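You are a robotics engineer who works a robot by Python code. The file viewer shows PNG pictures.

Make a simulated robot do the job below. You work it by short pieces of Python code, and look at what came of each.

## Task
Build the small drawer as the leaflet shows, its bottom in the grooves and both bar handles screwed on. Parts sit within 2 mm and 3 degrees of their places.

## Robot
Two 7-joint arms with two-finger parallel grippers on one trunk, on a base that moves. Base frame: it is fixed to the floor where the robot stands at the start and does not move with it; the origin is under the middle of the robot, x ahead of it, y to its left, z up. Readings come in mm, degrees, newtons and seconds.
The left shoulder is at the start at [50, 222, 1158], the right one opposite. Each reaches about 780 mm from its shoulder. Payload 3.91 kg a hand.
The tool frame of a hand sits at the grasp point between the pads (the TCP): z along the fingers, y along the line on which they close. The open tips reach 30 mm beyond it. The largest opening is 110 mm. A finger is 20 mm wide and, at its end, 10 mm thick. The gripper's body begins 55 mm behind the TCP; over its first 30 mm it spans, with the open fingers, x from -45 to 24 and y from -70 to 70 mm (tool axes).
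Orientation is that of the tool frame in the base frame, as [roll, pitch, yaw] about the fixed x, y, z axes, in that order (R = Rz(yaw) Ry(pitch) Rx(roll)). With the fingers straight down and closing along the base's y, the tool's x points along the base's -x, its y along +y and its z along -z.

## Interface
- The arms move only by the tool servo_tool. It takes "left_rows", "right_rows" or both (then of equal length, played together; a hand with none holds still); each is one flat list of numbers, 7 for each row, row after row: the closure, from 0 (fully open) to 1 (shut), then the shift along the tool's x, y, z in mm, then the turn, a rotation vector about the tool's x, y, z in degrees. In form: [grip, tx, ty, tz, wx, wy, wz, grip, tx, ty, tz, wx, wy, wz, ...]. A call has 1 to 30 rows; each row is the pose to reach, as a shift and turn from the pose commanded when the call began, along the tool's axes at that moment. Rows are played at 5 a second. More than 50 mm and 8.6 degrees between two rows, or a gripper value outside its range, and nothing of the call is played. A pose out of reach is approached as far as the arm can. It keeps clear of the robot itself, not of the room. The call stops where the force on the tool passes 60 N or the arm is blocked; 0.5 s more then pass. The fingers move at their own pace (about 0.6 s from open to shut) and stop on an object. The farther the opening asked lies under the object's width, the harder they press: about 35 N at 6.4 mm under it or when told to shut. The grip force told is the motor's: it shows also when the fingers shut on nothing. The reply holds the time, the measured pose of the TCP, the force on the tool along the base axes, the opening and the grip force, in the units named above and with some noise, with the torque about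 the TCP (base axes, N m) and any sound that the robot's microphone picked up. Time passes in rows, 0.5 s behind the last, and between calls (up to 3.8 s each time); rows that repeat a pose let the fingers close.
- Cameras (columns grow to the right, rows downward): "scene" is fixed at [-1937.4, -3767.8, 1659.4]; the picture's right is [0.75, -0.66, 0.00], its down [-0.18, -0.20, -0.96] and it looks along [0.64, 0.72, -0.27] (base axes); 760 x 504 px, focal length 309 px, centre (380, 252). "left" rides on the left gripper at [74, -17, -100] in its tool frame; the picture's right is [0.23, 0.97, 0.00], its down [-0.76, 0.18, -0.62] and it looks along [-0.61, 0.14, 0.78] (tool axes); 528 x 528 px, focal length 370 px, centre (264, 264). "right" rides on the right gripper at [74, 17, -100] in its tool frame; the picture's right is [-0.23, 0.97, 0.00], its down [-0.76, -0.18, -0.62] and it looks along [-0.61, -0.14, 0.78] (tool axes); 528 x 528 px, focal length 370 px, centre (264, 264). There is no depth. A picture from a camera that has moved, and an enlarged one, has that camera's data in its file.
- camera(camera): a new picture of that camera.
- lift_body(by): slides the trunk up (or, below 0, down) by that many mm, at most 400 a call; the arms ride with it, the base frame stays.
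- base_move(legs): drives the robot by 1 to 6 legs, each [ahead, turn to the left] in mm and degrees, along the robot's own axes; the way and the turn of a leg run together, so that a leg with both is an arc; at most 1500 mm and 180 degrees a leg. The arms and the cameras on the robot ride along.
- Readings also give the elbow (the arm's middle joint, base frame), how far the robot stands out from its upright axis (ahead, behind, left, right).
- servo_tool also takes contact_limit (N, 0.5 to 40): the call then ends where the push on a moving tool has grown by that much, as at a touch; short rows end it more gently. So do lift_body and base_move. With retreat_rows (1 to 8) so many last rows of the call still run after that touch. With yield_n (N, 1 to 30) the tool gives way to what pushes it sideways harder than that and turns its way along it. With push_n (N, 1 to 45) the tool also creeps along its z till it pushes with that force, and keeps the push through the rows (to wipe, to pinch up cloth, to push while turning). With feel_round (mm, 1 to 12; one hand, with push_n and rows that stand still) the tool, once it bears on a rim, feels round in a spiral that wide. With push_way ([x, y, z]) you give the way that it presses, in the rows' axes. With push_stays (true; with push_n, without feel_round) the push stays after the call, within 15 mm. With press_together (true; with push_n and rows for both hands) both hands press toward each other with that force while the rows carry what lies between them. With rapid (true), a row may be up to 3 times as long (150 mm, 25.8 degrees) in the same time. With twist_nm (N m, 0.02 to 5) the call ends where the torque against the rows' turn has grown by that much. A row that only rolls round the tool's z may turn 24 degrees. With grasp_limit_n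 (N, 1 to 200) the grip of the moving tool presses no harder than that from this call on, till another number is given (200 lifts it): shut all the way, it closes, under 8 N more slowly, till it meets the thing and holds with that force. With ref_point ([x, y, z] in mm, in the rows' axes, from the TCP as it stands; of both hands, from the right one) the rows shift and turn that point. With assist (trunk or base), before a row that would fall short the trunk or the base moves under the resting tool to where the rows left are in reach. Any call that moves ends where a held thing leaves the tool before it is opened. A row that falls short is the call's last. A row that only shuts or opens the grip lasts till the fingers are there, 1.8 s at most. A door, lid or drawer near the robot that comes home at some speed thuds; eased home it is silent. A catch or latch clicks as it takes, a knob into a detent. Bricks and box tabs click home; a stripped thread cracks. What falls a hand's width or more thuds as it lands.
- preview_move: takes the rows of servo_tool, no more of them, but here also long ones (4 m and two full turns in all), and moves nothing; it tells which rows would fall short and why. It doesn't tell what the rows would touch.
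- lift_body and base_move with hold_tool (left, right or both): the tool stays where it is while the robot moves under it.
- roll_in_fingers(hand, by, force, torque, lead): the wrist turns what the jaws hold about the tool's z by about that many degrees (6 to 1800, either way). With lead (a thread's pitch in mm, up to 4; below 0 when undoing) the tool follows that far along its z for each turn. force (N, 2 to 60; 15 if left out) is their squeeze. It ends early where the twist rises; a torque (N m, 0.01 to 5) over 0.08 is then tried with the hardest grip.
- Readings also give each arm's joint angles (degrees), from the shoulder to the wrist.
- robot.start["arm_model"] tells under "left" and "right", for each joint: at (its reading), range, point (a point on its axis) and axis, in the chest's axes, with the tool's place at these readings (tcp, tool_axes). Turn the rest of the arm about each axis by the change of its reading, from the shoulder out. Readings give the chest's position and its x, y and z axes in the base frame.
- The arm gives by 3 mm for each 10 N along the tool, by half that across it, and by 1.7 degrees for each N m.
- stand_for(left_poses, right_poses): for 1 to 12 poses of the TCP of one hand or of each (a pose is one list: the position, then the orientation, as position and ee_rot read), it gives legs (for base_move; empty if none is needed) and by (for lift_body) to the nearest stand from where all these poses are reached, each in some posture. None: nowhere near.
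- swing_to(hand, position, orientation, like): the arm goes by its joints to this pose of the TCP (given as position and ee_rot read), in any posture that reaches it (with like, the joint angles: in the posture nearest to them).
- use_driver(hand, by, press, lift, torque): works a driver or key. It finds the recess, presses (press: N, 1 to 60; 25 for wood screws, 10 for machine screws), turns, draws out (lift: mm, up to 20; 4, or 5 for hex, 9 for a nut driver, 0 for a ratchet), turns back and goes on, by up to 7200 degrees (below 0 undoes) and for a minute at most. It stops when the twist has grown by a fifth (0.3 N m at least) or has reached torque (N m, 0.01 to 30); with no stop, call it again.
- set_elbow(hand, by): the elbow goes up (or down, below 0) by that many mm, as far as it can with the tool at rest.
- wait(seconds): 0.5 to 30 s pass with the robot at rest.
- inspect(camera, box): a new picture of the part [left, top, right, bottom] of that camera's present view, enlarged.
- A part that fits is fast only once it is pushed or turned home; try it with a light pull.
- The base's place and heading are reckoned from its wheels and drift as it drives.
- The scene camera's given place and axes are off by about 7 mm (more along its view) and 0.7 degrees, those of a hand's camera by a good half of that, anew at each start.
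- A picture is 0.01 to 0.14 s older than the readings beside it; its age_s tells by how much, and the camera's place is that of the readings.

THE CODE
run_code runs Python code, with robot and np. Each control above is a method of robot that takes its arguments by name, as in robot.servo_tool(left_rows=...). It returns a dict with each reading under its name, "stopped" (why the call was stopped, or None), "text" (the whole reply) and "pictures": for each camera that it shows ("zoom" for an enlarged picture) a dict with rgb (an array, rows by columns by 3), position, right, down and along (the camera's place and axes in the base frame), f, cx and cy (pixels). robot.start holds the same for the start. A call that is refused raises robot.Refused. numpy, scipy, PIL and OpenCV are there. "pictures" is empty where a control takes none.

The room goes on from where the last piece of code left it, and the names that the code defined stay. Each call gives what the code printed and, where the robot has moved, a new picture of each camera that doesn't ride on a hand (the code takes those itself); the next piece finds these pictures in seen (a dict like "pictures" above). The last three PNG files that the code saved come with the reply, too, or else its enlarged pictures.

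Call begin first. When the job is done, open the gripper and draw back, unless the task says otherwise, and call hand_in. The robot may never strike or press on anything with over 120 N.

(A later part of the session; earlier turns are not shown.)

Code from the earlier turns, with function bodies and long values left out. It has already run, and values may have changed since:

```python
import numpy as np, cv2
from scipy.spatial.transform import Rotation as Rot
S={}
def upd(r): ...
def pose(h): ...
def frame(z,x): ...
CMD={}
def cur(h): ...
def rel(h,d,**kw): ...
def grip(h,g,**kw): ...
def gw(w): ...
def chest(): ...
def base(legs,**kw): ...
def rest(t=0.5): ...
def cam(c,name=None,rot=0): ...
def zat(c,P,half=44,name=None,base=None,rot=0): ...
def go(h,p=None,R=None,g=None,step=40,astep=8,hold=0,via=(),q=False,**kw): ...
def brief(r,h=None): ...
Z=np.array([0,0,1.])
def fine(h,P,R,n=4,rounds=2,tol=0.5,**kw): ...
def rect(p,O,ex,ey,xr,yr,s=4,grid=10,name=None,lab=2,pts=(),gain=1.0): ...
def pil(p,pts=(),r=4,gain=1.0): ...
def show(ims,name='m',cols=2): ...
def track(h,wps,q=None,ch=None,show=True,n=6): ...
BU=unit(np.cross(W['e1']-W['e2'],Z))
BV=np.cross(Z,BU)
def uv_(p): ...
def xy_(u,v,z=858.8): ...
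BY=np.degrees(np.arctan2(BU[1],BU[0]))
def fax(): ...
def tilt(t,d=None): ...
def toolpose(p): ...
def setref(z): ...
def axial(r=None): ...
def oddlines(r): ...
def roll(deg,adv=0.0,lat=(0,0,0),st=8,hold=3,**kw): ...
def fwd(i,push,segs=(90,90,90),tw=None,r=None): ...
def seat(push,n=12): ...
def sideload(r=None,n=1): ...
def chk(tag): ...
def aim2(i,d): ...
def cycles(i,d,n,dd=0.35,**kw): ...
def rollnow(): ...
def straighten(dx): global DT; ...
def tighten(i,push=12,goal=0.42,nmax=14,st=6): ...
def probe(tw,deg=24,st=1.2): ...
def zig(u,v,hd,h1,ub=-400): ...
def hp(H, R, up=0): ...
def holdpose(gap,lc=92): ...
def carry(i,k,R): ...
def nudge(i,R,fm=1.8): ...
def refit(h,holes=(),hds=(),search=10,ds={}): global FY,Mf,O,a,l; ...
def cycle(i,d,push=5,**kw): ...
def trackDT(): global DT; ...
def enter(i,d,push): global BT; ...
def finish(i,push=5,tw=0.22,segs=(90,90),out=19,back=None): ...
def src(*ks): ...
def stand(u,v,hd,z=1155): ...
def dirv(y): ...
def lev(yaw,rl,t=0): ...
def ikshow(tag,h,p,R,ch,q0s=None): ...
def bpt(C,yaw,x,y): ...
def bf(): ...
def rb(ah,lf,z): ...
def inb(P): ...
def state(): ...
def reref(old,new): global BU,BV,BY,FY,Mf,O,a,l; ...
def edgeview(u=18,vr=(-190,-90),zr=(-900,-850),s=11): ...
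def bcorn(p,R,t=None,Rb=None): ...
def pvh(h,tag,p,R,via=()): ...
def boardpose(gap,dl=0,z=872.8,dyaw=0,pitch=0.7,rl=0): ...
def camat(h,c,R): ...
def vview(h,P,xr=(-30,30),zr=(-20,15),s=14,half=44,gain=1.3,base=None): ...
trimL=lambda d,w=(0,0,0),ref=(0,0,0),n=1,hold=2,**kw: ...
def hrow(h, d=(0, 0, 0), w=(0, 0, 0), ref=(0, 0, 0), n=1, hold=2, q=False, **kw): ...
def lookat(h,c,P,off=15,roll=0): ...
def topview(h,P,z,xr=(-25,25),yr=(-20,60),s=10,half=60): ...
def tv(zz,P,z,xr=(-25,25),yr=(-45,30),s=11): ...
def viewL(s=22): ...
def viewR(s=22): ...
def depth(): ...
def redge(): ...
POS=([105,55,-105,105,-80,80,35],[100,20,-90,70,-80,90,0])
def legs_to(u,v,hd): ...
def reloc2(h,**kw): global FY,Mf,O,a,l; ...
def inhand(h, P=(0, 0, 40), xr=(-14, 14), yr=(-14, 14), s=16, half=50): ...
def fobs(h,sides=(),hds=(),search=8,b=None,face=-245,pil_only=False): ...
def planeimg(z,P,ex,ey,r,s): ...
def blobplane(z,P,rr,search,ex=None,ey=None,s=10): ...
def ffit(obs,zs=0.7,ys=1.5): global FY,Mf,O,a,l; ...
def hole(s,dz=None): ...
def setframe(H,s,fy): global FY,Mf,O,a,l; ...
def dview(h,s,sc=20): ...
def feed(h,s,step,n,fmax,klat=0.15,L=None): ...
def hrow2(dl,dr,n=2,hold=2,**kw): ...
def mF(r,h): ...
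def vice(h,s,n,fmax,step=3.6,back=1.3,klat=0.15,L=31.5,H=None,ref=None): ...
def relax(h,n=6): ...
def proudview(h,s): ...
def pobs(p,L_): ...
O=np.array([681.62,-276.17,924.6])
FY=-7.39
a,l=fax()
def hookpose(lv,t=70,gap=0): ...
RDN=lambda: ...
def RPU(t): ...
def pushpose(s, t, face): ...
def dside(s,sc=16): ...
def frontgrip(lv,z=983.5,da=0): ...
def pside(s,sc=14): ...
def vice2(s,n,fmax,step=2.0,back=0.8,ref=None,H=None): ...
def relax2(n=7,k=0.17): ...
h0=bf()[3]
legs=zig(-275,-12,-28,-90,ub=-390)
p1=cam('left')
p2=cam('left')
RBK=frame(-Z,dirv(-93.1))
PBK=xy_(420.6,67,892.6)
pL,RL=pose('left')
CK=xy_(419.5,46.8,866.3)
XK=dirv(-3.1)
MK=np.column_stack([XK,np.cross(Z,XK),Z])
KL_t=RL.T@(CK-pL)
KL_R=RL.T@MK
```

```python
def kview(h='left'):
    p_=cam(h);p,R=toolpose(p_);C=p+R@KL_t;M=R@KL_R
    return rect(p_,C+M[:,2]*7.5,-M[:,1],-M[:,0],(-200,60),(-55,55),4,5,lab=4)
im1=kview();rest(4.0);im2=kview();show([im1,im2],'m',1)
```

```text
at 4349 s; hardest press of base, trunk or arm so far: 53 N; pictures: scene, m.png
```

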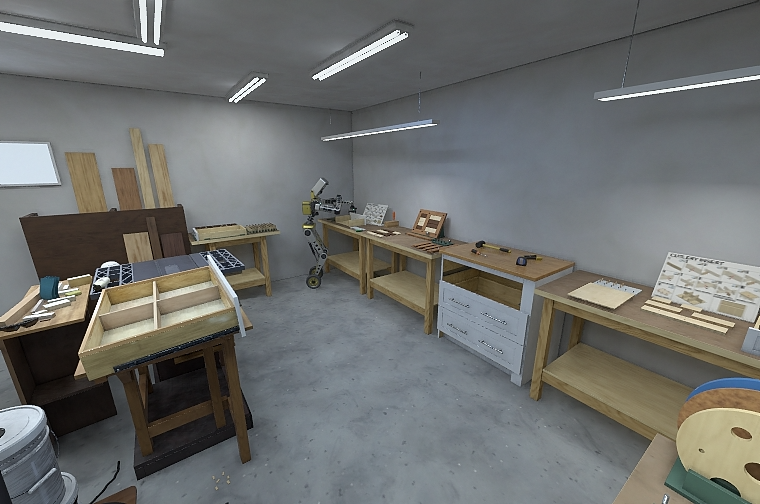

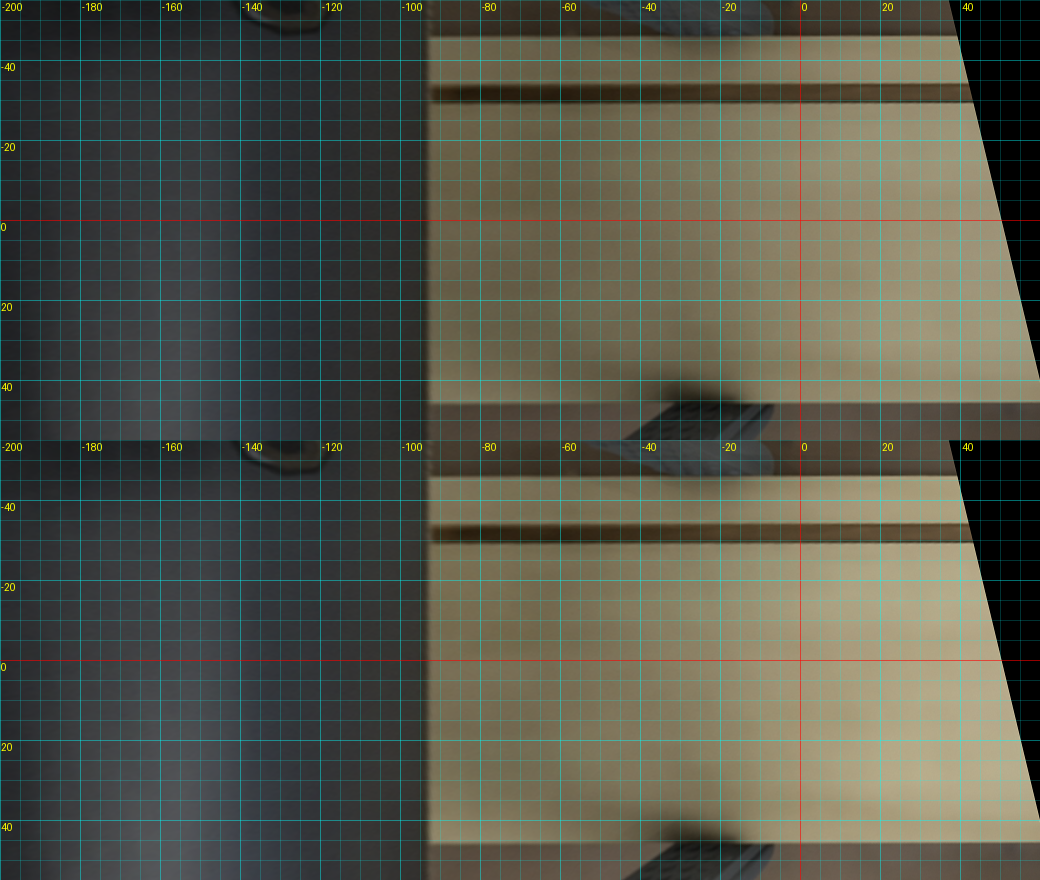

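```python
KL_t[2]=26.5
pL,RL=cur('left');RK0=frame(-Z,dirv(-95))
W1=(pL+BU*10+BV*55,RL);W2=(W1[0]+Z*135-BU*15,RL);W3=(xy_(230,-60,1057),RK0)
# right hand first, out of the way and level
RRg=lev(-5,90);TR0=(xy_(70,-115,1032),RRg);VR=(xy_(70,-130,1050),lev(15,75,35))
track('right',[VR,TR0]);pvh('right','x',*TR0,via=[VR]);track('left',[W1,W2,W3])
go('right',*TR0,via=[VR],g=gw(40))
go('left',*W2,via=[W1],step=20);im1=kview()
go('left',*W3,step=20,astep=4);im2=kview();state()
pr=cam('right');p,R=pose('left');C=p+R@KL_t;M=R@KL_R
show([im2,rect(pr,C-M[:,0]*45,-M[:,1],-Z,(-200,60),(-50,50),4,5,lab=4)],'m',1)
```

```text
[ 459. -137. 1050.] m11 [ 76.  17. -79. 133.  34. -81. -40.] [ 224. -431. 1089.]
    [ 460. -123. 1032.] m8 [ 57.   7. -99. 128. -35. -94. -10.] [ 226. -369.  992.]
x : every row is in reach
    [842.  78. 918.] m30 [ 83.  55. -88.  51. -91.  85. -65.] [ 592.  220. 1135.]
    [ 827.   79. 1053.] m13 [ 99.  57. -86.  57. -92. 102. -62.] [ 589.  231. 1185.]
    [ 625.  -83. 1057.] m12 [ 98.  50. -83. 100. -83. 102. -12.] [ 596.  197. 1187.]
R [460.0, -123.7, 1031.0] [-90.0, -0.2, -100.6] F [0.1, -1.0, 0.0] T [-0.01, -0.02, -0.02] w 40.0 g 0.2
L [826.4, 79.7, 1054.1] [179.8, 0.4, -98.6] F [1.1, -0.5, -3.6] T [0.08, -0.03, 0.03] w 89.5 g 34.4
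L [620.9, -86.4, 1058.8] [179.8, -0.1, -100.7] F [-0.1, 0.4, -4.3] T [0.07, 0.0, 0.0] w 89.5 g 34.2
base uv [-271.  -28.] hd -31.0 chest 1158 out [517.0, 293.0, 501.0, 306.0]
  left tcp uv [226.5 -63.3] 1058.8 rel [ 445.  226. 1059.] elbow rel [ 252.  437. 1193.] q [99, 50, -85, 101, -82, 101, -12]
  right tcp uv [  70.3 -116.2] 1031.0 rel [ 338.  100. 1031.] elbow rel [ 295. -240.  989.] q [56, 7, -99, 128, -35, -94, -10]
at 4358 s; hardest press of base, trunk or arm so far: 53 N; pictures: scene, m.png
```

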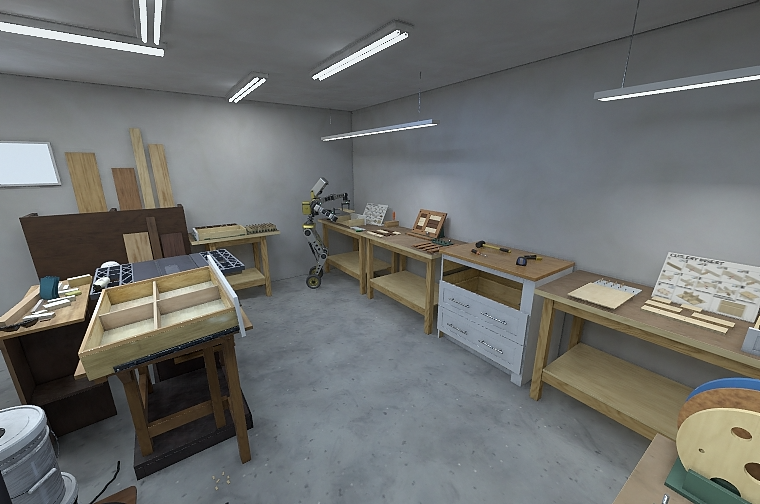

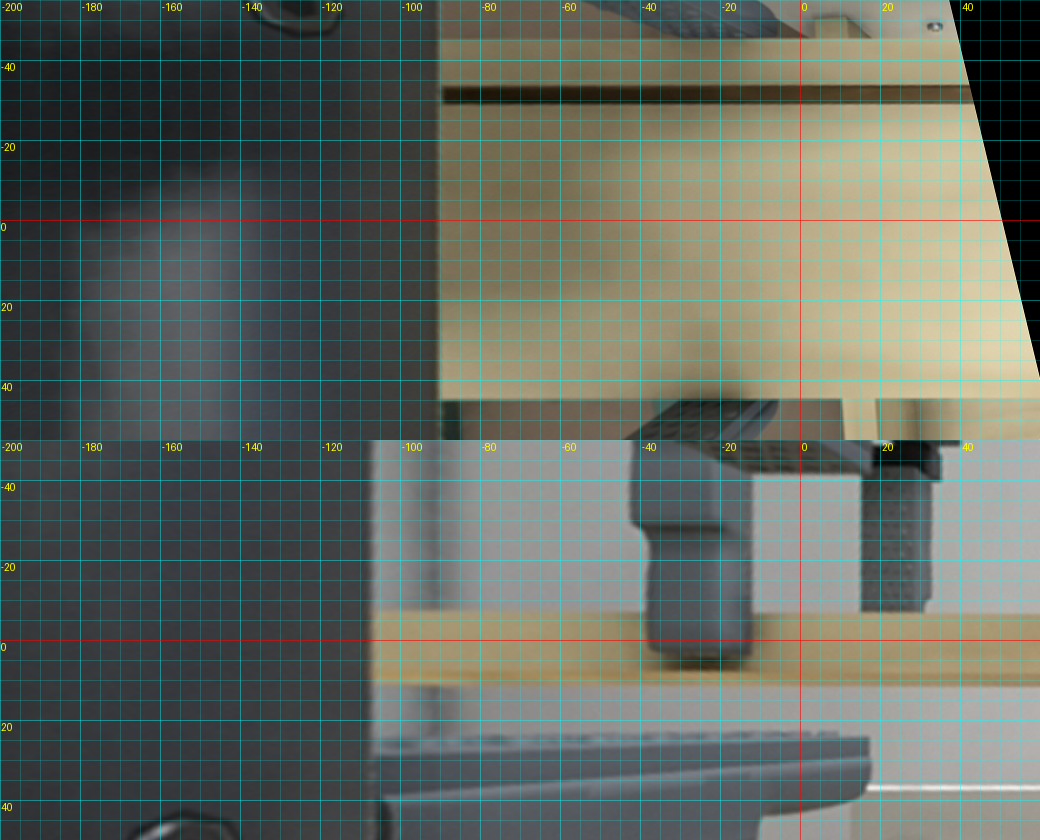

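```python
p,R=pose('left');C=p+R@KL_t;M=R@KL_R
yk=np.degrees(np.arctan2(M[1,0],M[0,0]))-BY;RRg=lev(yk,90)
PG=C-M[:,0]*20-M[:,1]*15-Z*0.3
go('right',PG-M[:,0]*75,RRg);go('right',PG,RRg,contact_limit=3,step=10)
grip('right',gw(24))
pr=cam('right');pl=kview()
p,R=toolpose(pr)
im=rect(pr,p-R[:,2]*25,-M[:,1],-Z,(-20,70),(-25,25),10,1,lab=5,gain=1.3);show([pl,im],'m',1);brief(rest())
```

```text
R [521.8, -105.0, 1030.7] [-90.0, -0.1, -101.0] F [-0.3, 0.9, -0.2] T [0.02, 0.0, 0.0] w 40.0 g 0.0
R [596.1, -118.5, 1031.7] [-90.0, -0.1, -101.0] F [-0.1, 0.1, 0.2] T [-0.01, 0.0, 0.01] w 40.0 g 0.1
R [595.6, -118.4, 1031.7] [-90.0, -0.1, -101.0] F [-0.2, 0.2, 0.7] T [0.01, 0.02, 0.03] w 24.0 g 0.1
L [622.0, -85.3, 1056.8] [-180.0, 0.2, -100.7] F [0.6, 0.0, -3.6] T [0.04, 0.0, -0.02] w 89.5 g 34.5
R [595.6, -118.3, 1031.8] [-90.0, -0.1, -101.0] F [0.1, -0.8, -0.2] T [0.0, 0.02, 0.0] w 24.0 g 0.1
at 4364 s; hardest press of base, trunk or arm so far: 53 N; pictures: scene, m.png
```

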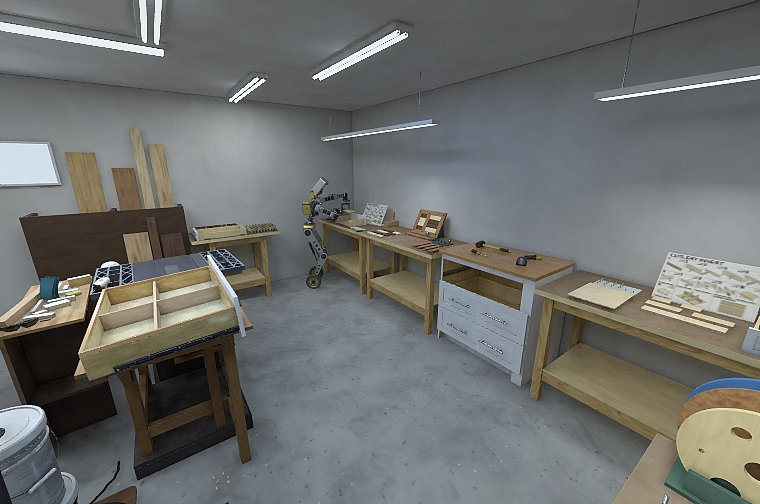

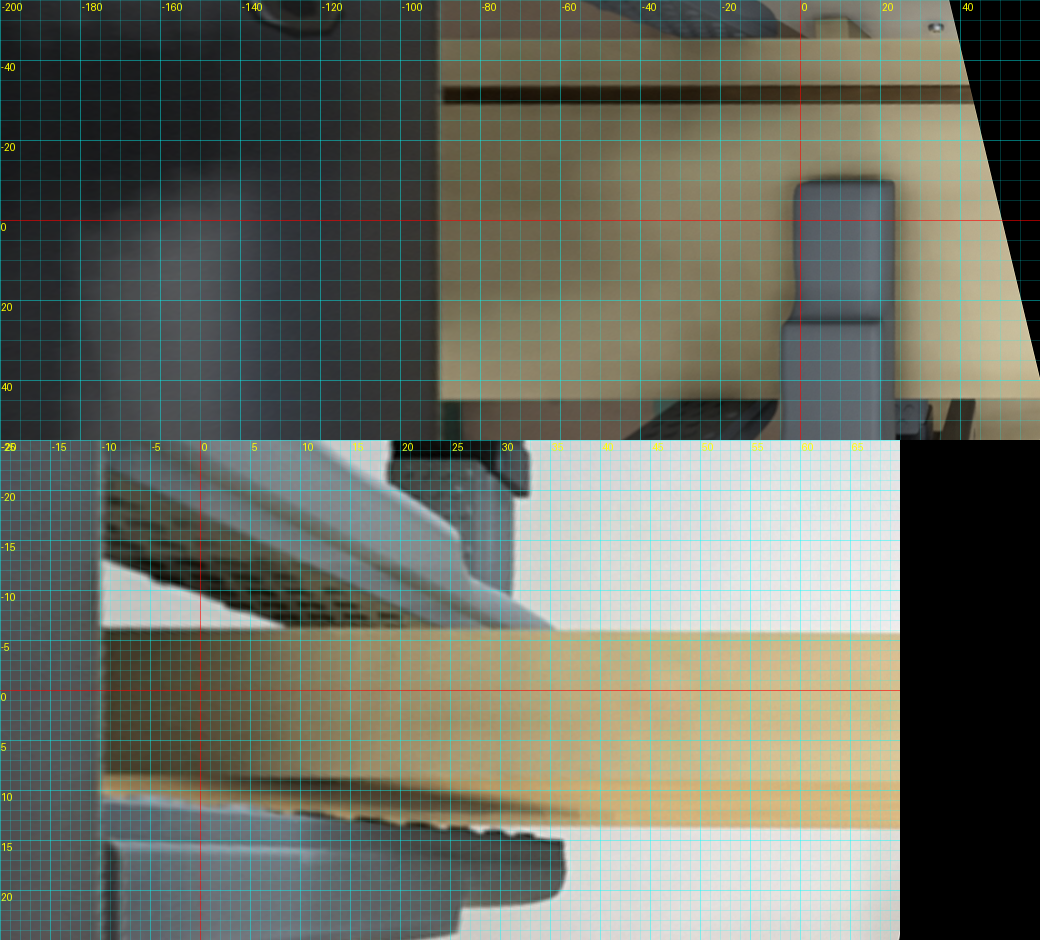

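```python
rel('right',-Z*1.2)
grip('right',1.0,grasp_limit_n=18);grip('right',1.0,grasp_limit_n=200);brief(rest())
p,R=pose('left');C=p+R@KL_t;M=R@KL_R;pR,RR=pose('right')
KR_t=RR.T@(C-pR);KR_R=RR.T@M;print(KR_t,KR_R.round(3));im0=kview()
if 14<S['right_gripper_width']<16:
    grip('left',gw(104));brief(rest(1.0));im1=kview()
    rel('left',Z*50,contact_limit=3,step=8);brief(rest(1.0));state()
    show([im0,im1,pil(cam('left'))],'m',1)
```

```text
R [595.5, -116.9, 1031.6] [-90.0, -0.1, -100.9] F [0.3, -0.3, 0.2] T [-0.02, -0.01, -0.02] w 24.0 g 0.0
R [594.8, -117.9, 1031.6] [-89.9, 0.0, -101.0] F [-0.5, -0.4, 0.9] T [0.09, -0.02, -0.02] w 14.8 g 16.7
R [594.9, -118.0, 1031.6] [-89.8, 0.1, -101.0] F [-0.8, -0.4, 1.2] T [0.04, -0.02, -0.02] w 14.8 g 35.0
L [622.1, -85.3, 1056.6] [-180.0, 0.1, -100.7] F [0.3, -0.6, -4.4] T [0.07, -0.01, 0.0] w 89.5 g 34.2
R [594.9, -118.0, 1031.6] [-89.8, 0.1, -101.0] F [-0.4, -1.0, 1.2] T [0.02, -0.08, 0.01] w 14.8 g 35.1
[-16.84   1.64  20.56] [[-0. -1. -0.]
 [ 0.  0. -1.]
 [ 1. -0.  0.]]
L [622.9, -85.4, 1058.2] [-180.0, 0.1, -100.7] F [0.1, 0.1, -0.1] T [-0.01, -0.02, 0.01] w 103.7 g 0.1
L [622.9, -85.2, 1057.7] [-180.0, 0.1, -100.7] F [0.0, -0.6, 0.0] T [0.01, 0.04, 0.01] w 103.7 g 0.1
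R [595.5, -118.0, 1029.9] [-90.0, -0.1, -101.0] F [0.5, 0.0, -0.9] T [-0.06, 0.06, -0.01] w 14.8 g 35.1
L [623.0, -85.1, 1107.6] [-180.0, 0.1, -100.7] F [-0.1, -0.6, 0.6] T [-0.02, 0.0, 0.0] w 103.7 g 0.2
L [623.1, -84.9, 1107.4] [-180.0, 0.2, -100.7] F [-0.8, -0.6, -0.9] T [0.01, 0.02, -0.03] w 103.7 g 0.1
R [595.5, -118.1, 1029.8] [-90.0, -0.1, -101.0] F [0.6, 0.3, 0.4] T [-0.04, 0.07, 0.0] w 14.8 g 35.4
base uv [-271.  -28.] hd -31.0 chest 1160 out [518.0, 293.0, 495.0, 293.0]
  left tcp uv [228.6 -61.6] 1107.4 rel [ 445.  228. 1107.] elbow rel [ 260.  428. 1215.] q [104, 48, -83, 97, -78, 106, -13]
  right tcp uv [204.3 -97.3] 1029.8 rel [ 443.  185. 1030.] elbow rel [ 306. -184. 1012.] q [60, -4, -90, 98, -28, -75, -6]
at 4372 s; hardest press of base, trunk or arm so far: 53 N; pictures: scene, m.png
```

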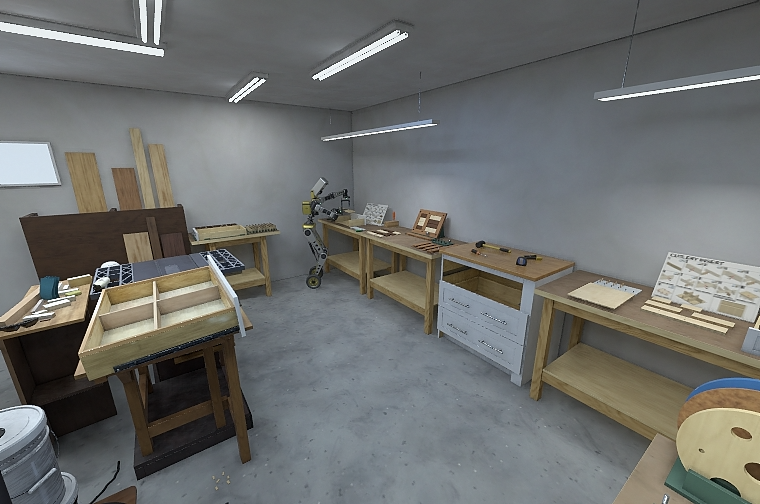

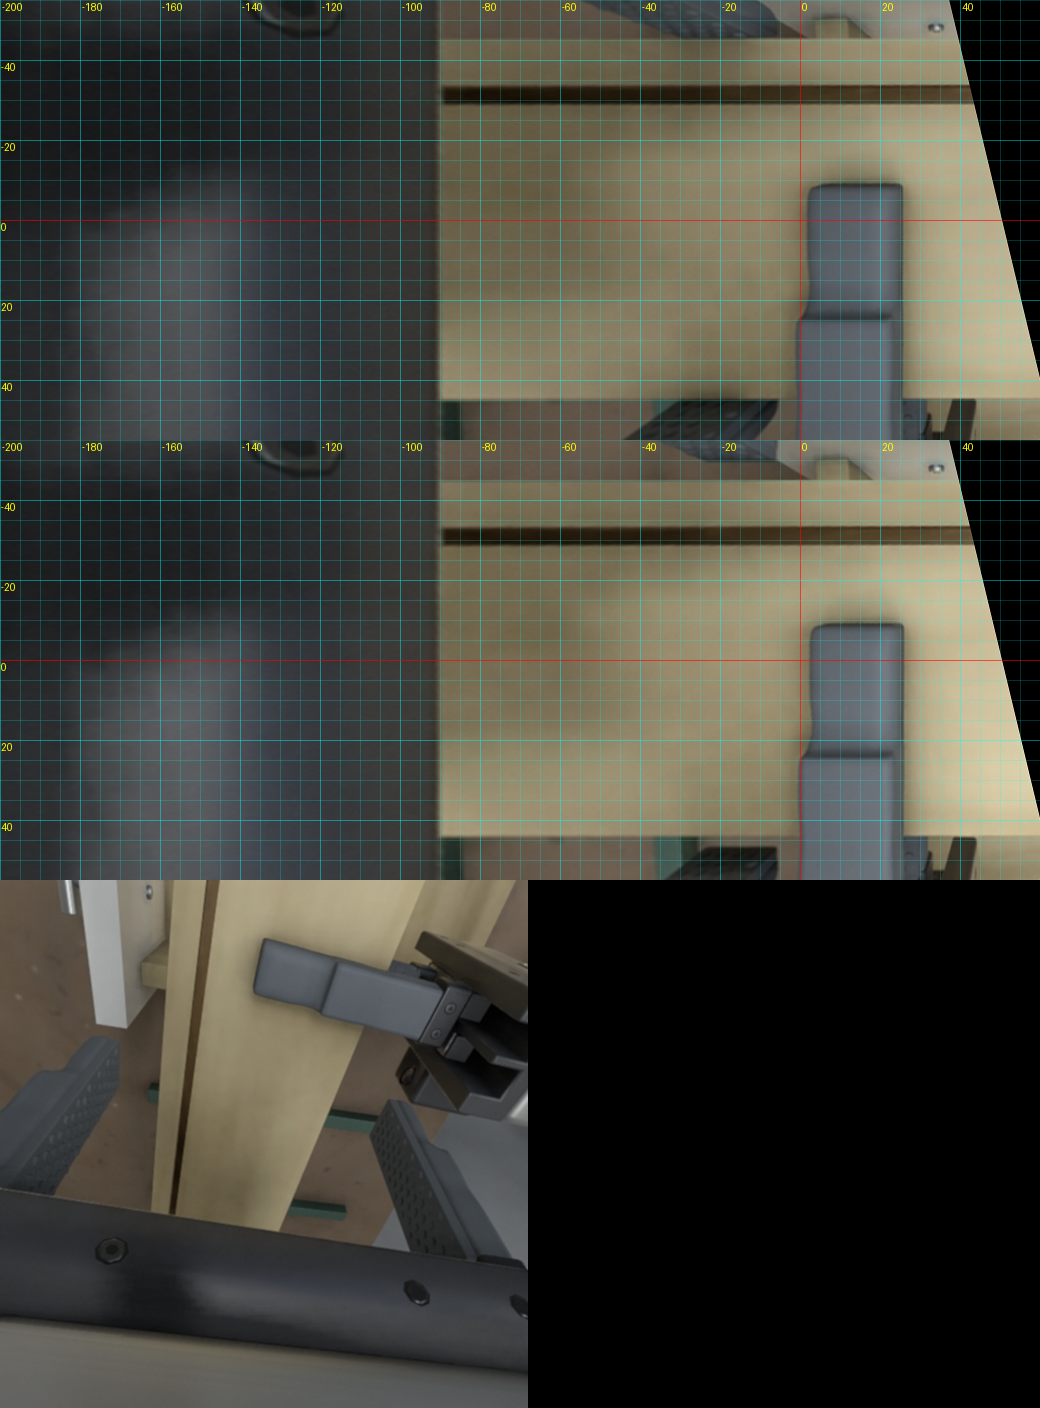

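```python
KR_t=np.array([-16.8,0,22.0])
h0=bf()[3];go('left',rb(540,190,1130),frame(-Z,dirv(h0-62)),g=gw(40))
legs=zig(-315,-190,-28,-90,ub=-385);print(legs);base(legs);state()
pl=cam('left',name='l0')
```

```text
L [677.0, -172.2, 1130.4] [179.9, 0.1, -98.3] F [-0.4, -0.9, -0.4] T [-0.01, 0.02, 0.01] w 40.2 g 0.2
turn points [-385.   40.] [-385. -153.]
[[-133.2, 0.0], [0.0, -59.0], [193.3, 0.0], [0.0, 62.0], [79.3, 0.0]]
L [625.6, -299.2, 1130.7] [180.0, 0.1, -95.7] F [0.1, 0.5, 0.0] T [-0.01, 0.0, -0.04] w 40.2 g 0.0
R [541.4, -248.8, 1030.5] [-90.2, -0.2, -98.1] F [0.2, 0.6, 0.3] T [-0.08, 0.08, 0.0] w 14.8 g 34.7
base [74.5, -155.1, -33.8] [70.4, -156.0, 1157.4] [615.0, 293.0, 404.0, 293.0]
base uv [-311. -185.] hd -28.2 chest 1157 out [615.0, 293.0, 404.0, 293.0]
  left tcp uv [ 252.1 -274.6] 1130.7 rel [ 538.  187. 1131.] elbow rel [ 309.  337. 1241.] q [108, 28, -90, 64, -79, 105, -24]
  right tcp uv [ 163.3 -232.7] 1030.5 rel [ 440.  182. 1030.] elbow rel [ 307. -187. 1016.] q [61, -4, -91, 99, -26, -75, -6]
at 4382 s; hardest press of base, trunk or arm so far: 53 N; pictures: scene, l0.png
```

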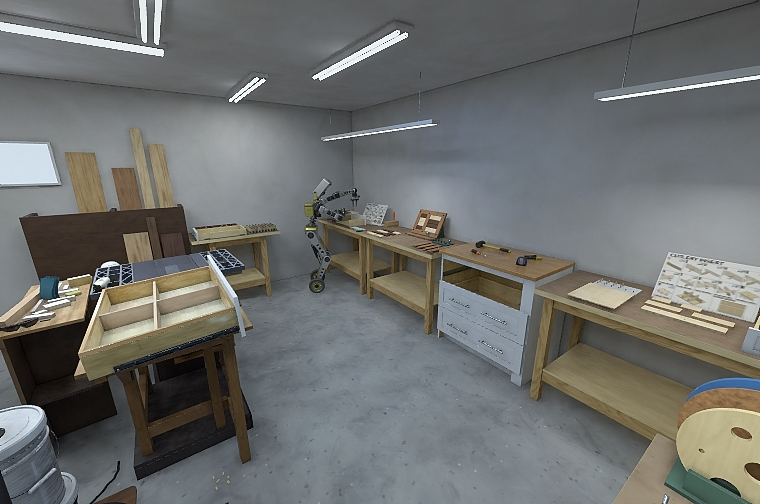

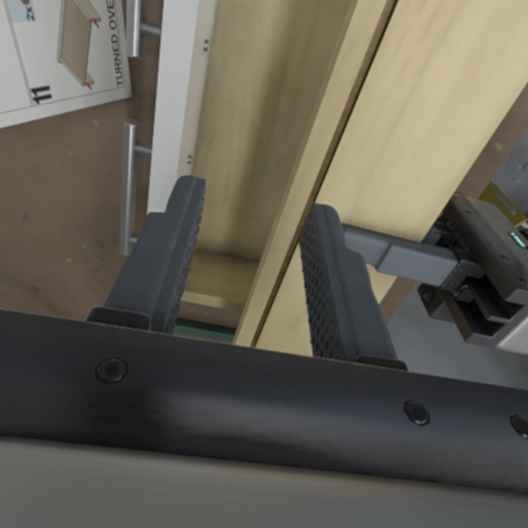

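```python
def backpose(gap,dz=0,dl=0):
    R=RDN();Cb=O-a*(245+gap+7.5)+l*dl;Cb[2]=858.8+45+dz
    return Cb-R@KR_t,R
T=backpose(48,75);V=(xy_(75,-250,1040),frame(a*0.707-Z*0.707,-l))
track('right',[V,T]);pvh('right','x',*T,via=[V])
go('right',*T,via=[V],step=25,astep=6)
T=backpose(40,6);go('right',*T,contact_limit=4,step=12);state()
def cornerpose(s,h=215):
    c=hole(s)-a*14-l*40+Z*h
    R=frame(-Z,-l);return camat('left',c,R)
for s in (1,-1):
    T=cornerpose(s);print(uv_(T[0]),T[0][2]);ikshow('c','left',*T,chest(),POS)
```

```text
[ 452. -257. 1040.] m9 [  63.   -5.  -69.  114.   25. -106.  -28.] [ 235. -478. 1032.]
    [ 385. -251. 1001.] m0 [  72.   -7.  -69.   98.   74. -115.  -19.] [ 252. -480. 1075.]
x : every row is in reach
R [385.3, -252.5, 1001.6] [179.9, -0.4, -97.0] F [-0.1, 0.3, -3.5] T [-0.05, 0.03, 0.03] w 14.8 g 35.1
R [392.6, -252.4, 931.5] [179.9, -0.4, -97.0] F [0.6, -0.2, -3.9] T [-0.07, 0.03, 0.0] w 14.8 g 35.1
base uv [-310. -185.] hd -28.2 chest 1155 out [616.0, 293.0, 404.0, 293.0]
  left tcp uv [ 252.  -274.6] 1130.6 rel [ 538.  187. 1131.] elbow rel [ 307.  339. 1240.] q [108, 28, -89, 64, -79, 105, -24]
  right tcp uv [  15.6 -250.8] 931.5 rel [318.  96. 932.] elbow rel [ 340. -190. 1097.] q [78, -3, -86, 96, 79, -96, -19]
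[ 37.68 -18.07] 1009.7855145970811
c left none
[  28.68 -382.96] 1009.7855145970811
c left 
     m31 [105.  13. -98.  97. -76.  84.  19.] elbow uv [ 110. -107.] 1227
     m26 [ 99.  14. -92.  97. -81.  89.  20.] elbow uv [ 115. -108.] 1202
at 4388 s; hardest press of base, trunk or arm so far: 53 N; pictures: scene
```

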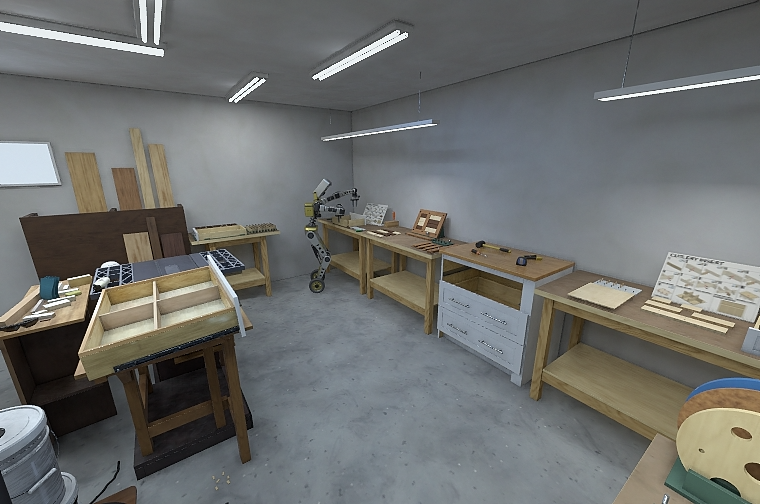

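```python
r=rel('right',-Z*10,contact_limit=2.5,step=2);print(pose('right')[0][2]-67)
def cornerpose(s): 
    P=hole(s)+a*95-l*17*0;P[2]=1045;return P,tilt(92)
def cview(s,z=949.3,sc=9):
    rest();Q=hole(s);Q[2]=z;zz=zat('left',Q-a*15,66);return zz,rect(zz,Q,-l,-a,(-22,22),(-22,62),sc,1 if sc>12 else 2,lab=5)
track('left',[cornerpose(1),cornerpose(-1)])
go('left',*cornerpose(1),g=gw(110));z1,im1=cview(1);pl=cam('left',name='l0')
go('left',*cornerpose(-1));z2,im2=cview(-1);show([im1,im2],'m');state()
```

```text
R [392.1, -252.9, 925.9] [179.9, -0.3, -97.0] F [0.3, 0.6, -2.3] T [0.02, -0.02, -0.02] w 14.8 g 35.8
   >> stopped in row 5 (right hand): the force on the tool changed by as much as was asked; the commanded pose now lies on the row's line, as far along as the tool got
858.9
    [ 558.  -72. 1045.] m11 [109.  77. -95. 116. -79. 101.  66.] [ 463.  192. 1180.]
    [ 514. -434. 1045.] m17 [102.   7. -95.  61. -76.  93.  81.] [ 488. -149. 1216.]
L [559.3, -72.0, 1043.1] [179.8, 2.0, -6.8] F [0.5, 0.3, -0.5] T [0.04, 0.02, -0.02] w 109.4 g 0.1
L [517.3, -435.4, 1046.3] [179.9, 2.0, -6.9] F [0.9, 0.2, 0.0] T [-0.02, 0.01, 0.0] w 109.4 g 0.1
base uv [-310. -185.] hd -28.2 chest 1153 out [611.0, 293.0, 301.0, 293.0]
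  left tcp uv [ 157.3 -420.8] 1046.4 rel [ 523.   13. 1046.] elbow rel [ 341.  234. 1214.] q [102, 7, -94, 60, -77, 94, 80]
  right tcp uv [  15.2 -251.4] 925.9 rel [318.  95. 926.] elbow rel [ 338. -189. 1090.] q [78, -3, -86, 96, 78, -96, -19]
at 4397 s; hardest press of base, trunk or arm so far: 53 N; pictures: scene, l0.png, m.png
```

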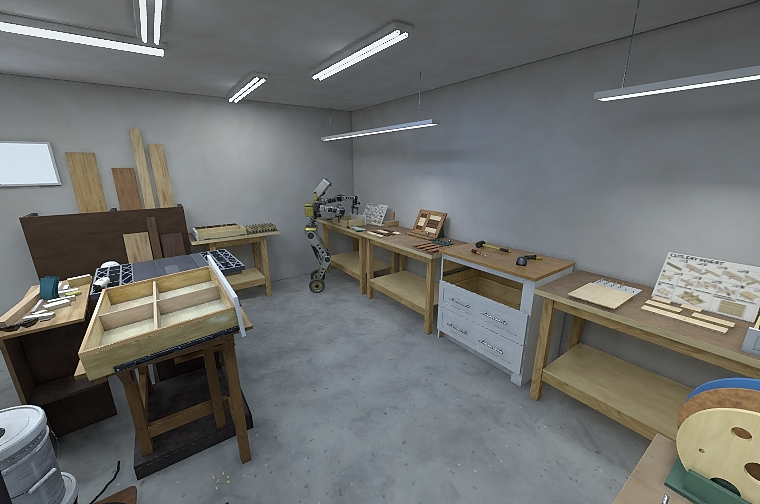

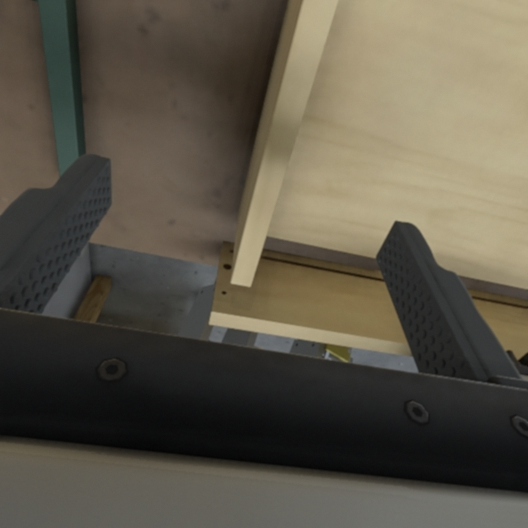

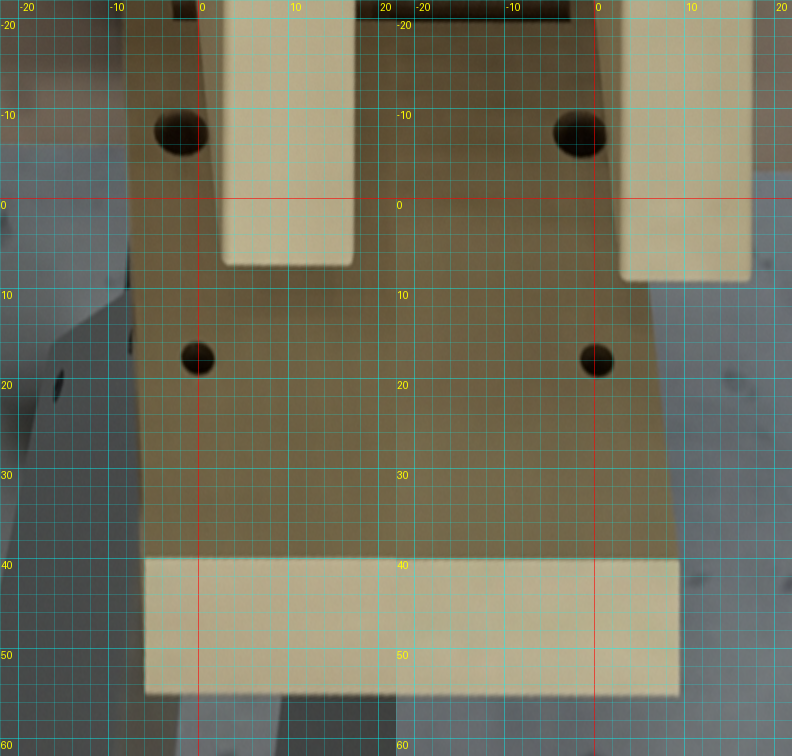

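```python
RC=O-a*245-a*8.35-l*10.07;FY-=0.27;a,l=fax();Mf=np.array([a,l,Z]);O=RC+a*245
def cview(s,z=949.3,sc=12):
    rest();Q=hole(s);Q[2]=z;zz=zat('left',Q-a*5,50);return zz,rect(zz,Q,-l,-a,(-18,18),(-16,32),sc,1,lab=4)
hrow('right',Z*1.5,n=1)
hrow('right',a*19.5-l*8.3,w=-Z*0.27,ref=KR_t,n=6,contact_limit=4)
r=hrow('right',-Z*2.0,n=2);print(pose('right')[0][2]-67)
z2,im2=cview(-1);go('left',*cornerpose(1));z1,im1=cview(1);show([im1,im2],'m')
```

```text
R [393.2, -253.0, 928.5] [179.9, -0.4, -97.0] F [-0.4, -0.2, -3.2] T [-0.06, 0.02, -0.01] w 14.8 g 35.2
R [411.0, -262.7, 927.5] [-180.0, -0.4, -97.0] F [0.3, -1.0, -3.0] T [-0.03, 0.05, -0.02] w 14.8 g 34.8
R [410.6, -263.6, 926.6] [-180.0, -0.3, -97.0] F [-0.7, -0.3, -1.4] T [0.03, 0.0, 0.04] w 14.8 g 35.0
859.6
L [549.3, -80.4, 1047.1] [179.8, 1.9, -6.9] F [-0.2, -0.1, -0.2] T [0.0, 0.01, 0.0] w 109.4 g 0.2
at 4403 s; hardest press of base, trunk or arm so far: 53 N; pictures: scene, m.png
```

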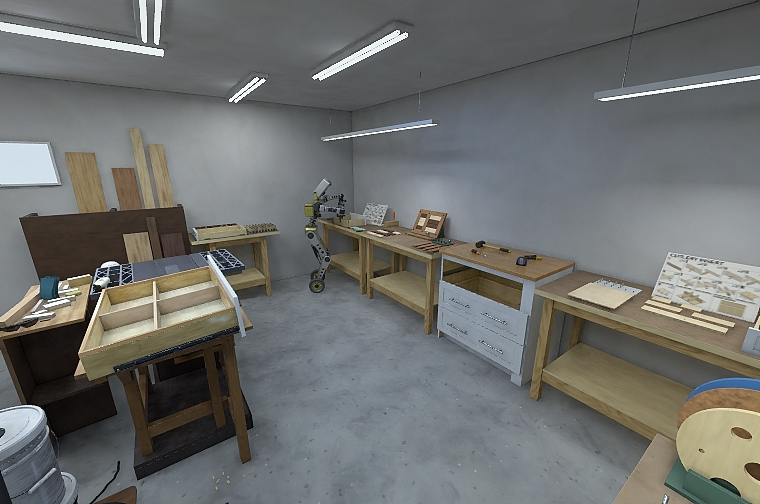

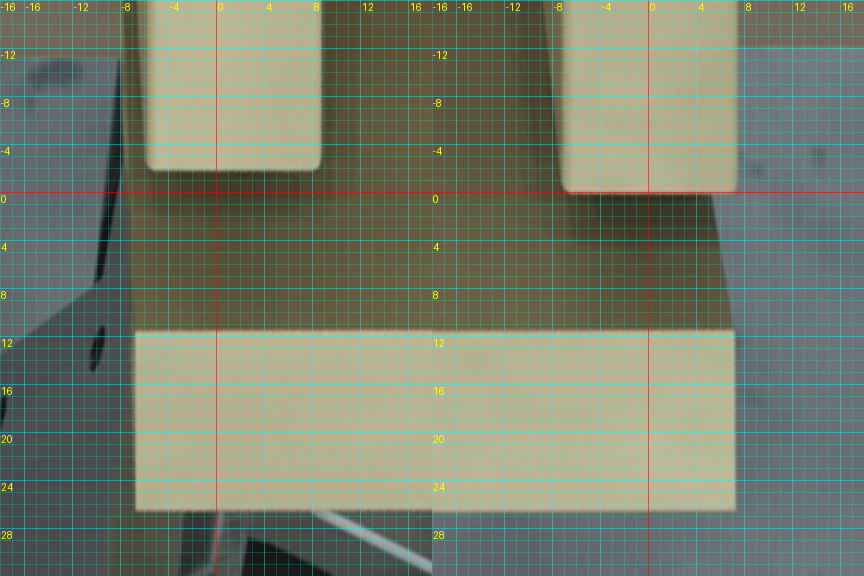

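```python
hrow('right',a*1.0-l*0.5-Z*0.5,w=-Z*0.28,ref=KR_t,n=2)
for k in range(3):
    r=hrow('right',a*2.0,n=3,hold=2,q=True);print(mF(r,'right').round(1),(Mf@r['right_torque']).round(2),(Mf@(pose('right')[0]-O)+[245+7.5,0,0]).round(1))
    if mF(r,'right')[0]<-4.5: break
z1,im1=cview(1);go('left',*cornerpose(-1));z2,im2=cview(-1);show([im1,im2],'m')
```

```text
R [410.6, -263.4, 926.6] [179.9, -0.3, -97.1] F [-0.4, 1.0, 2.6] T [-0.02, 0.03, 0.18] w 14.8 g 35.4
[-1.3  0.6  0.2] [0.03 0.06 0.01] [-10.  -16.4   1.7]
[-2.2 -0.4  2.2] [-0.01  0.09  0.02] [ -9.  -15.5   0.9]
[-2.9 -0.7  2.8] [-0.02  0.11  0.09] [ -7.5 -16.6   0.9]
L [501.4, -445.0, 1044.8] [180.0, 2.0, -6.9] F [1.0, 0.1, -0.4] T [0.01, 0.02, -0.02] w 109.4 g 0.1
at 4411 s; hardest press of base, trunk or arm so far: 53 N; pictures: scene, m.png
```

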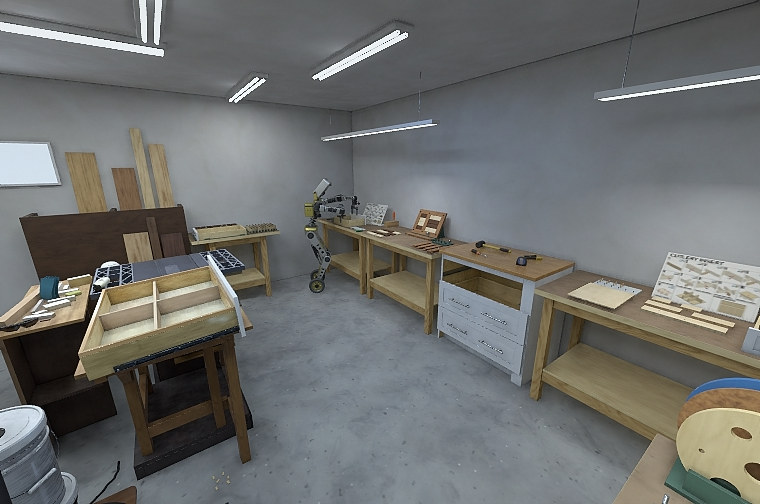

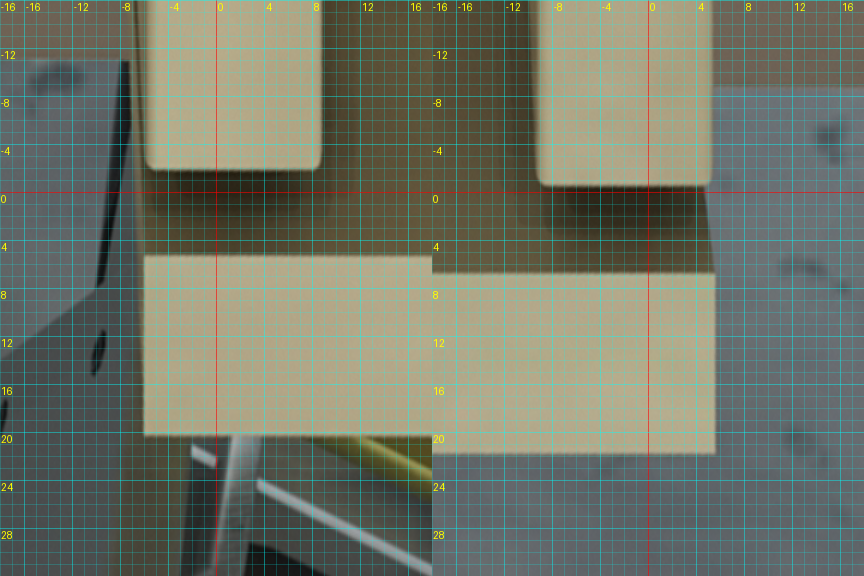

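```python
RC=O-a*245+a*1.1+l*0.3;O=RC+a*245
P=O-l*8+a*9;P[2]=957
go('left',P+Z*90,RDN(),g=gw(40));rest();pl=cam('left');Q=O.copy();Q[2]=984
show([rect(pl,Q,-l,-a,(-70,90),(-40,20),5,5,lab=2)],'m',1);state()
```

```text
L [683.9, -291.1, 1047.4] [180.0, 0.0, -97.5] F [0.6, -0.3, -0.2] T [-0.02, -0.01, 0.01] w 39.6 g 0.2
base uv [-310. -185.] hd -28.2 chest 1153 out [657.0, 293.0, 401.0, 293.0]
  left tcp uv [ 309.3 -260.8] 1047.5 rel [ 582.  226. 1048.] elbow rel [ 317.  339. 1200.] q [100, 27, -92, 54, -84, 97, -37]
  right tcp uv [  39.3 -261.3] 926.0 rel [344.  98. 926.] elbow rel [ 337. -186. 1096.] q [78, -3, -85, 90, 78, -96, -24]
at 4415 s; hardest press of base, trunk or arm so far: 53 N; pictures: scene, m.png
```

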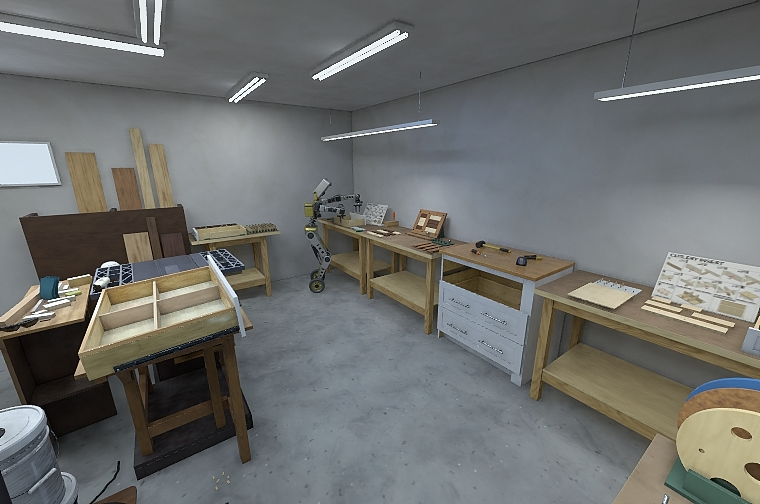

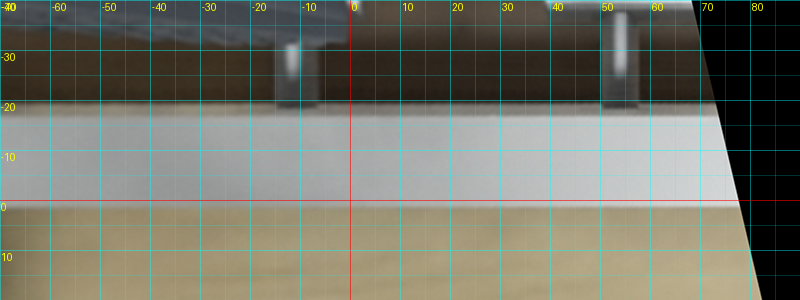

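```python
P=O-l*8+a*7.9;P[2]=957
go('left',P,RDN(),contact_limit=4,step=10)
grip('left',1.0,grasp_limit_n=18);grip('left',1.0,grasp_limit_n=200);brief(rest(1.0))
DLN=np.array([0,0,31.4])
pR0,RR0=pose('right');pL0=pose('left')[0].copy();Q0=pR0+RR0@DLN
def vice3(n,fmax,step=2.0,back=0.8,gap0=7.2):
    lat=np.zeros(3);bk=back;w=np.zeros(3)
    for k in range(n):
        RL=pose('left')[1];RR=pose('right')[1];dl=RL.T@(-a*bk)
        dW=a*step+lat-np.cross(np.radians(w),RR@DLN);dr=RR.T@dW;wr=RR.T@w;A={'left_rows':[],'right_rows':[]}
        for f in (1/3,2/3,1,1,1):
            A['left_rows']+=[1.0]+[float(x) for x in dl*f]+[0,0,0];A['right_rows']+=[1.0]+[float(x) for x in dr*f]+[float(x) for x in wr*f]
        r=upd(robot.servo_tool(**A));CMD.pop('left',None);CMD.pop('right',None)
        F=mF(r,'right');p,R=pose('right');mv=a@(pose('left')[0]-pL0);Q=Mf@(p+R@DLN-Q0)
        e=np.degrees(Rot.from_matrix(R@RR0.T).as_rotvec());T=Mf@(np.array(r['right_torque'])-np.cross(R@DLN/1000,r['right_force']))
        print('  %2d gap %.1f'%(k,gap0+mv-Q[0]),'F',F.round(1),'T',T.round(2),'rot',(Mf@e).round(1),'| L',mF(r,'left').round(1),'moved %.1f'%mv,Q[1:].round(1),'Lz %.1f'%pose('left')[0][2],oddlines(r) or '')
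        w=-l*(l@e)*0.7;lat=np.clip(l*F[1]*0.08+Z*(F[2]-1)*0.1,-0.8,0.8);bk=float(np.clip(back+0.3*mv,0,2))
        if -F[0]>fmax or r['stopped']: break
vice3(8,26)
```

```text
L [682.6, -290.1, 957.2] [180.0, 0.1, -97.4] F [-0.4, -0.6, 1.2] T [-0.03, -0.02, 0.0] w 39.6 g 0.1
L [682.5, -289.9, 957.6] [-179.9, 0.0, -97.3] F [-2.1, 1.6, 0.3] T [-0.05, 0.03, 0.03] w 18.0 g 17.3
L [682.5, -289.9, 957.6] [-179.9, 0.0, -97.3] F [-3.1, 0.7, 0.0] T [0.0, -0.06, 0.02] w 17.8 g 35.6
L [682.6, -289.9, 957.6] [-179.9, 0.0, -97.3] F [-3.4, 1.3, 0.5] T [0.04, -0.01, 0.02] w 17.8 g 35.1
R [415.3, -265.1, 926.0] [179.9, -0.2, -97.3] F [-3.4, 0.3, 2.1] T [-0.04, 0.08, 0.06] w 14.8 g 34.7
   0 gap 7.0 F [-6.9 -1.8  1.4] T [ 0.09 -0.05  0.03] rot [ 0.   0.4 -0.1] | L [2.2 0.1 1.5] moved 0.0 [0.9 1.2] Lz 957.6 
   1 gap 5.0 F [-11.4  -1.3   2. ] T [-0.01 -0.21 -0.05] rot [-0.   0.4 -0. ] | L [4.8 1.1 1.5] moved 0.0 [ 1.4 -1.3] Lz 957.6 
   2 gap 5.1 F [-14.8  -0.6   4.4] T [-0.07 -0.14 -0.11] rot [-0.1  0.4 -0. ] | L [ 8.6 -1.1  0.9] moved 0.4 [-0.2 -0.1] Lz 957.6 
   3 gap 4.4 F [-17.8  -1.7   2.8] T [-0.02 -0.26 -0.1 ] rot [-0.1  0.5 -0. ] | L [12.5 -1.3  0.5] moved 0.4 [2.3 0.9] Lz 957.6 
   4 gap 4.0 F [-21.3  -0.7   0.8] T [-0.12 -0.32  0.04] rot [-0.1  0.5 -0. ] | L [16.3 -1.9  0.4] moved 0.4 [2.3 0.9] Lz 957.6 
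   5 gap 4.6 F [-24.1  -2.7   4. ] T [ 0.11 -0.3   0.07] rot [-0.   0.2 -0. ] | L [17.7 -1.6 -0.1] moved 1.7 [1.2 0.4] Lz 959.2 
   6 gap 3.7 F [-26.4  -0.8   3.8] T [-0.09 -0.26  0.  ] rot [-0.  -0.   0.1] | L [21.8 -2.3  0.4] moved 1.9 [1.9 0.2] Lz 959.2
at 4429 s; hardest press of base, trunk or arm so far: 53 N; pictures: scene
```

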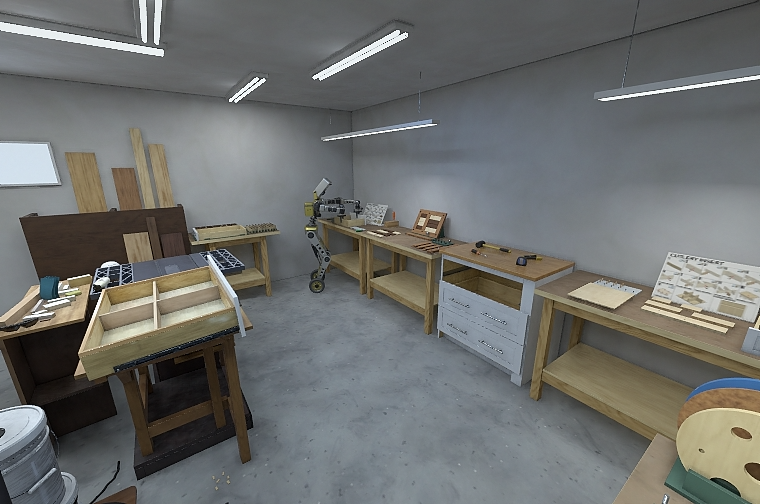

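```python
vice3(9,43,step=2.1,back=0.9)
def relax3(n=8,k=0.17):
    r=rest(0.5)
    for i in range(n):
        Fr,Fl=mF(r,'right'),mF(r,'left')
        if abs(Fr[0])<3 and abs(Fl[0])<3.5: break
        f=lambda F:a*float(np.clip(F[0]*k,-3,3))
        r=hrow2(f(Fl),f(Fr),n=3)
    print('relaxed',mF(r,'right').round(1),mF(r,'left').round(1),r['right_torque'])
relax3()
grip('left',gw(40));rel('left',Z*95)
go('left',*cornerpose(-1),g=gw(110));z2,im2=cview(-1);go('left',*cornerpose(1));z1,im1=cview(1);show([im1,im2],'m')
```

```text
0 gap 2.9 F [-30.5  -2.6   5.2] T [ 0.01 -0.43  0.01] rot [-0.   0.   0.4] | L [26.9 -2.   0.1] moved 1.3 [ 2.9 -0.1] Lz 958.2 
   1 gap 2.2 F [-33.6  -1.5   2.9] T [-0.04 -0.6   0.03] rot [-0.   0.   0.4] | L [29.6 -2.2  0.1] moved 1.5 [ 1.  -0.4] Lz 958.3 
   2 gap 1.3 F [-37.1  -0.6   3.9] T [-0.11 -0.7   0.11] rot [0.2 0.1 0.5] | L [34.8 -2.2  0.1] moved 2.0 [ 2.9 -0. ] Lz 958.0 
   3 gap -0.7 F [-41.9  -1.3   1.4] T [-0.07 -1.01  0.05] rot [0.2 0.1 0.6] | L [37.4 -0.8  0.1] moved 0.6 [ 2.1 -0.2] Lz 958.1 
   4 gap 0.3 F [-46.   -4.4   2.8] T [ 0.04 -1.25  0.09] rot [0.1 0.1 0.7] | L [42.7 -0.9 -0.3] moved 2.0 [ 2.2 -0.2] Lz 959.3 
relaxed [-2.   3.2 -1.2] [-0.   4.6  2.8] [-0.06, 0.79, 0.3]
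L [686.1, -290.4, 958.5] [180.0, -0.1, -96.8] F [-0.1, 0.0, -0.2] T [-0.01, 0.0, 0.0] w 39.9 g 0.0
L [684.2, -291.0, 1052.7] [-179.9, 0.0, -97.4] F [0.2, -0.5, 0.0] T [-0.01, 0.0, 0.03] w 39.9 g 0.1
L [501.7, -446.6, 1043.0] [-179.9, 1.8, -7.6] F [-0.2, 0.4, -0.5] T [-0.02, -0.01, 0.02] w 109.6 g 0.0
L [550.8, -82.2, 1045.7] [179.7, 2.0, -7.3] F [-0.3, 0.2, -1.2] T [-0.01, -0.01, -0.04] w 109.6 g 0.1
at 4451 s; hardest press of base, trunk or arm so far: 53 N; pictures: scene, m.png
```

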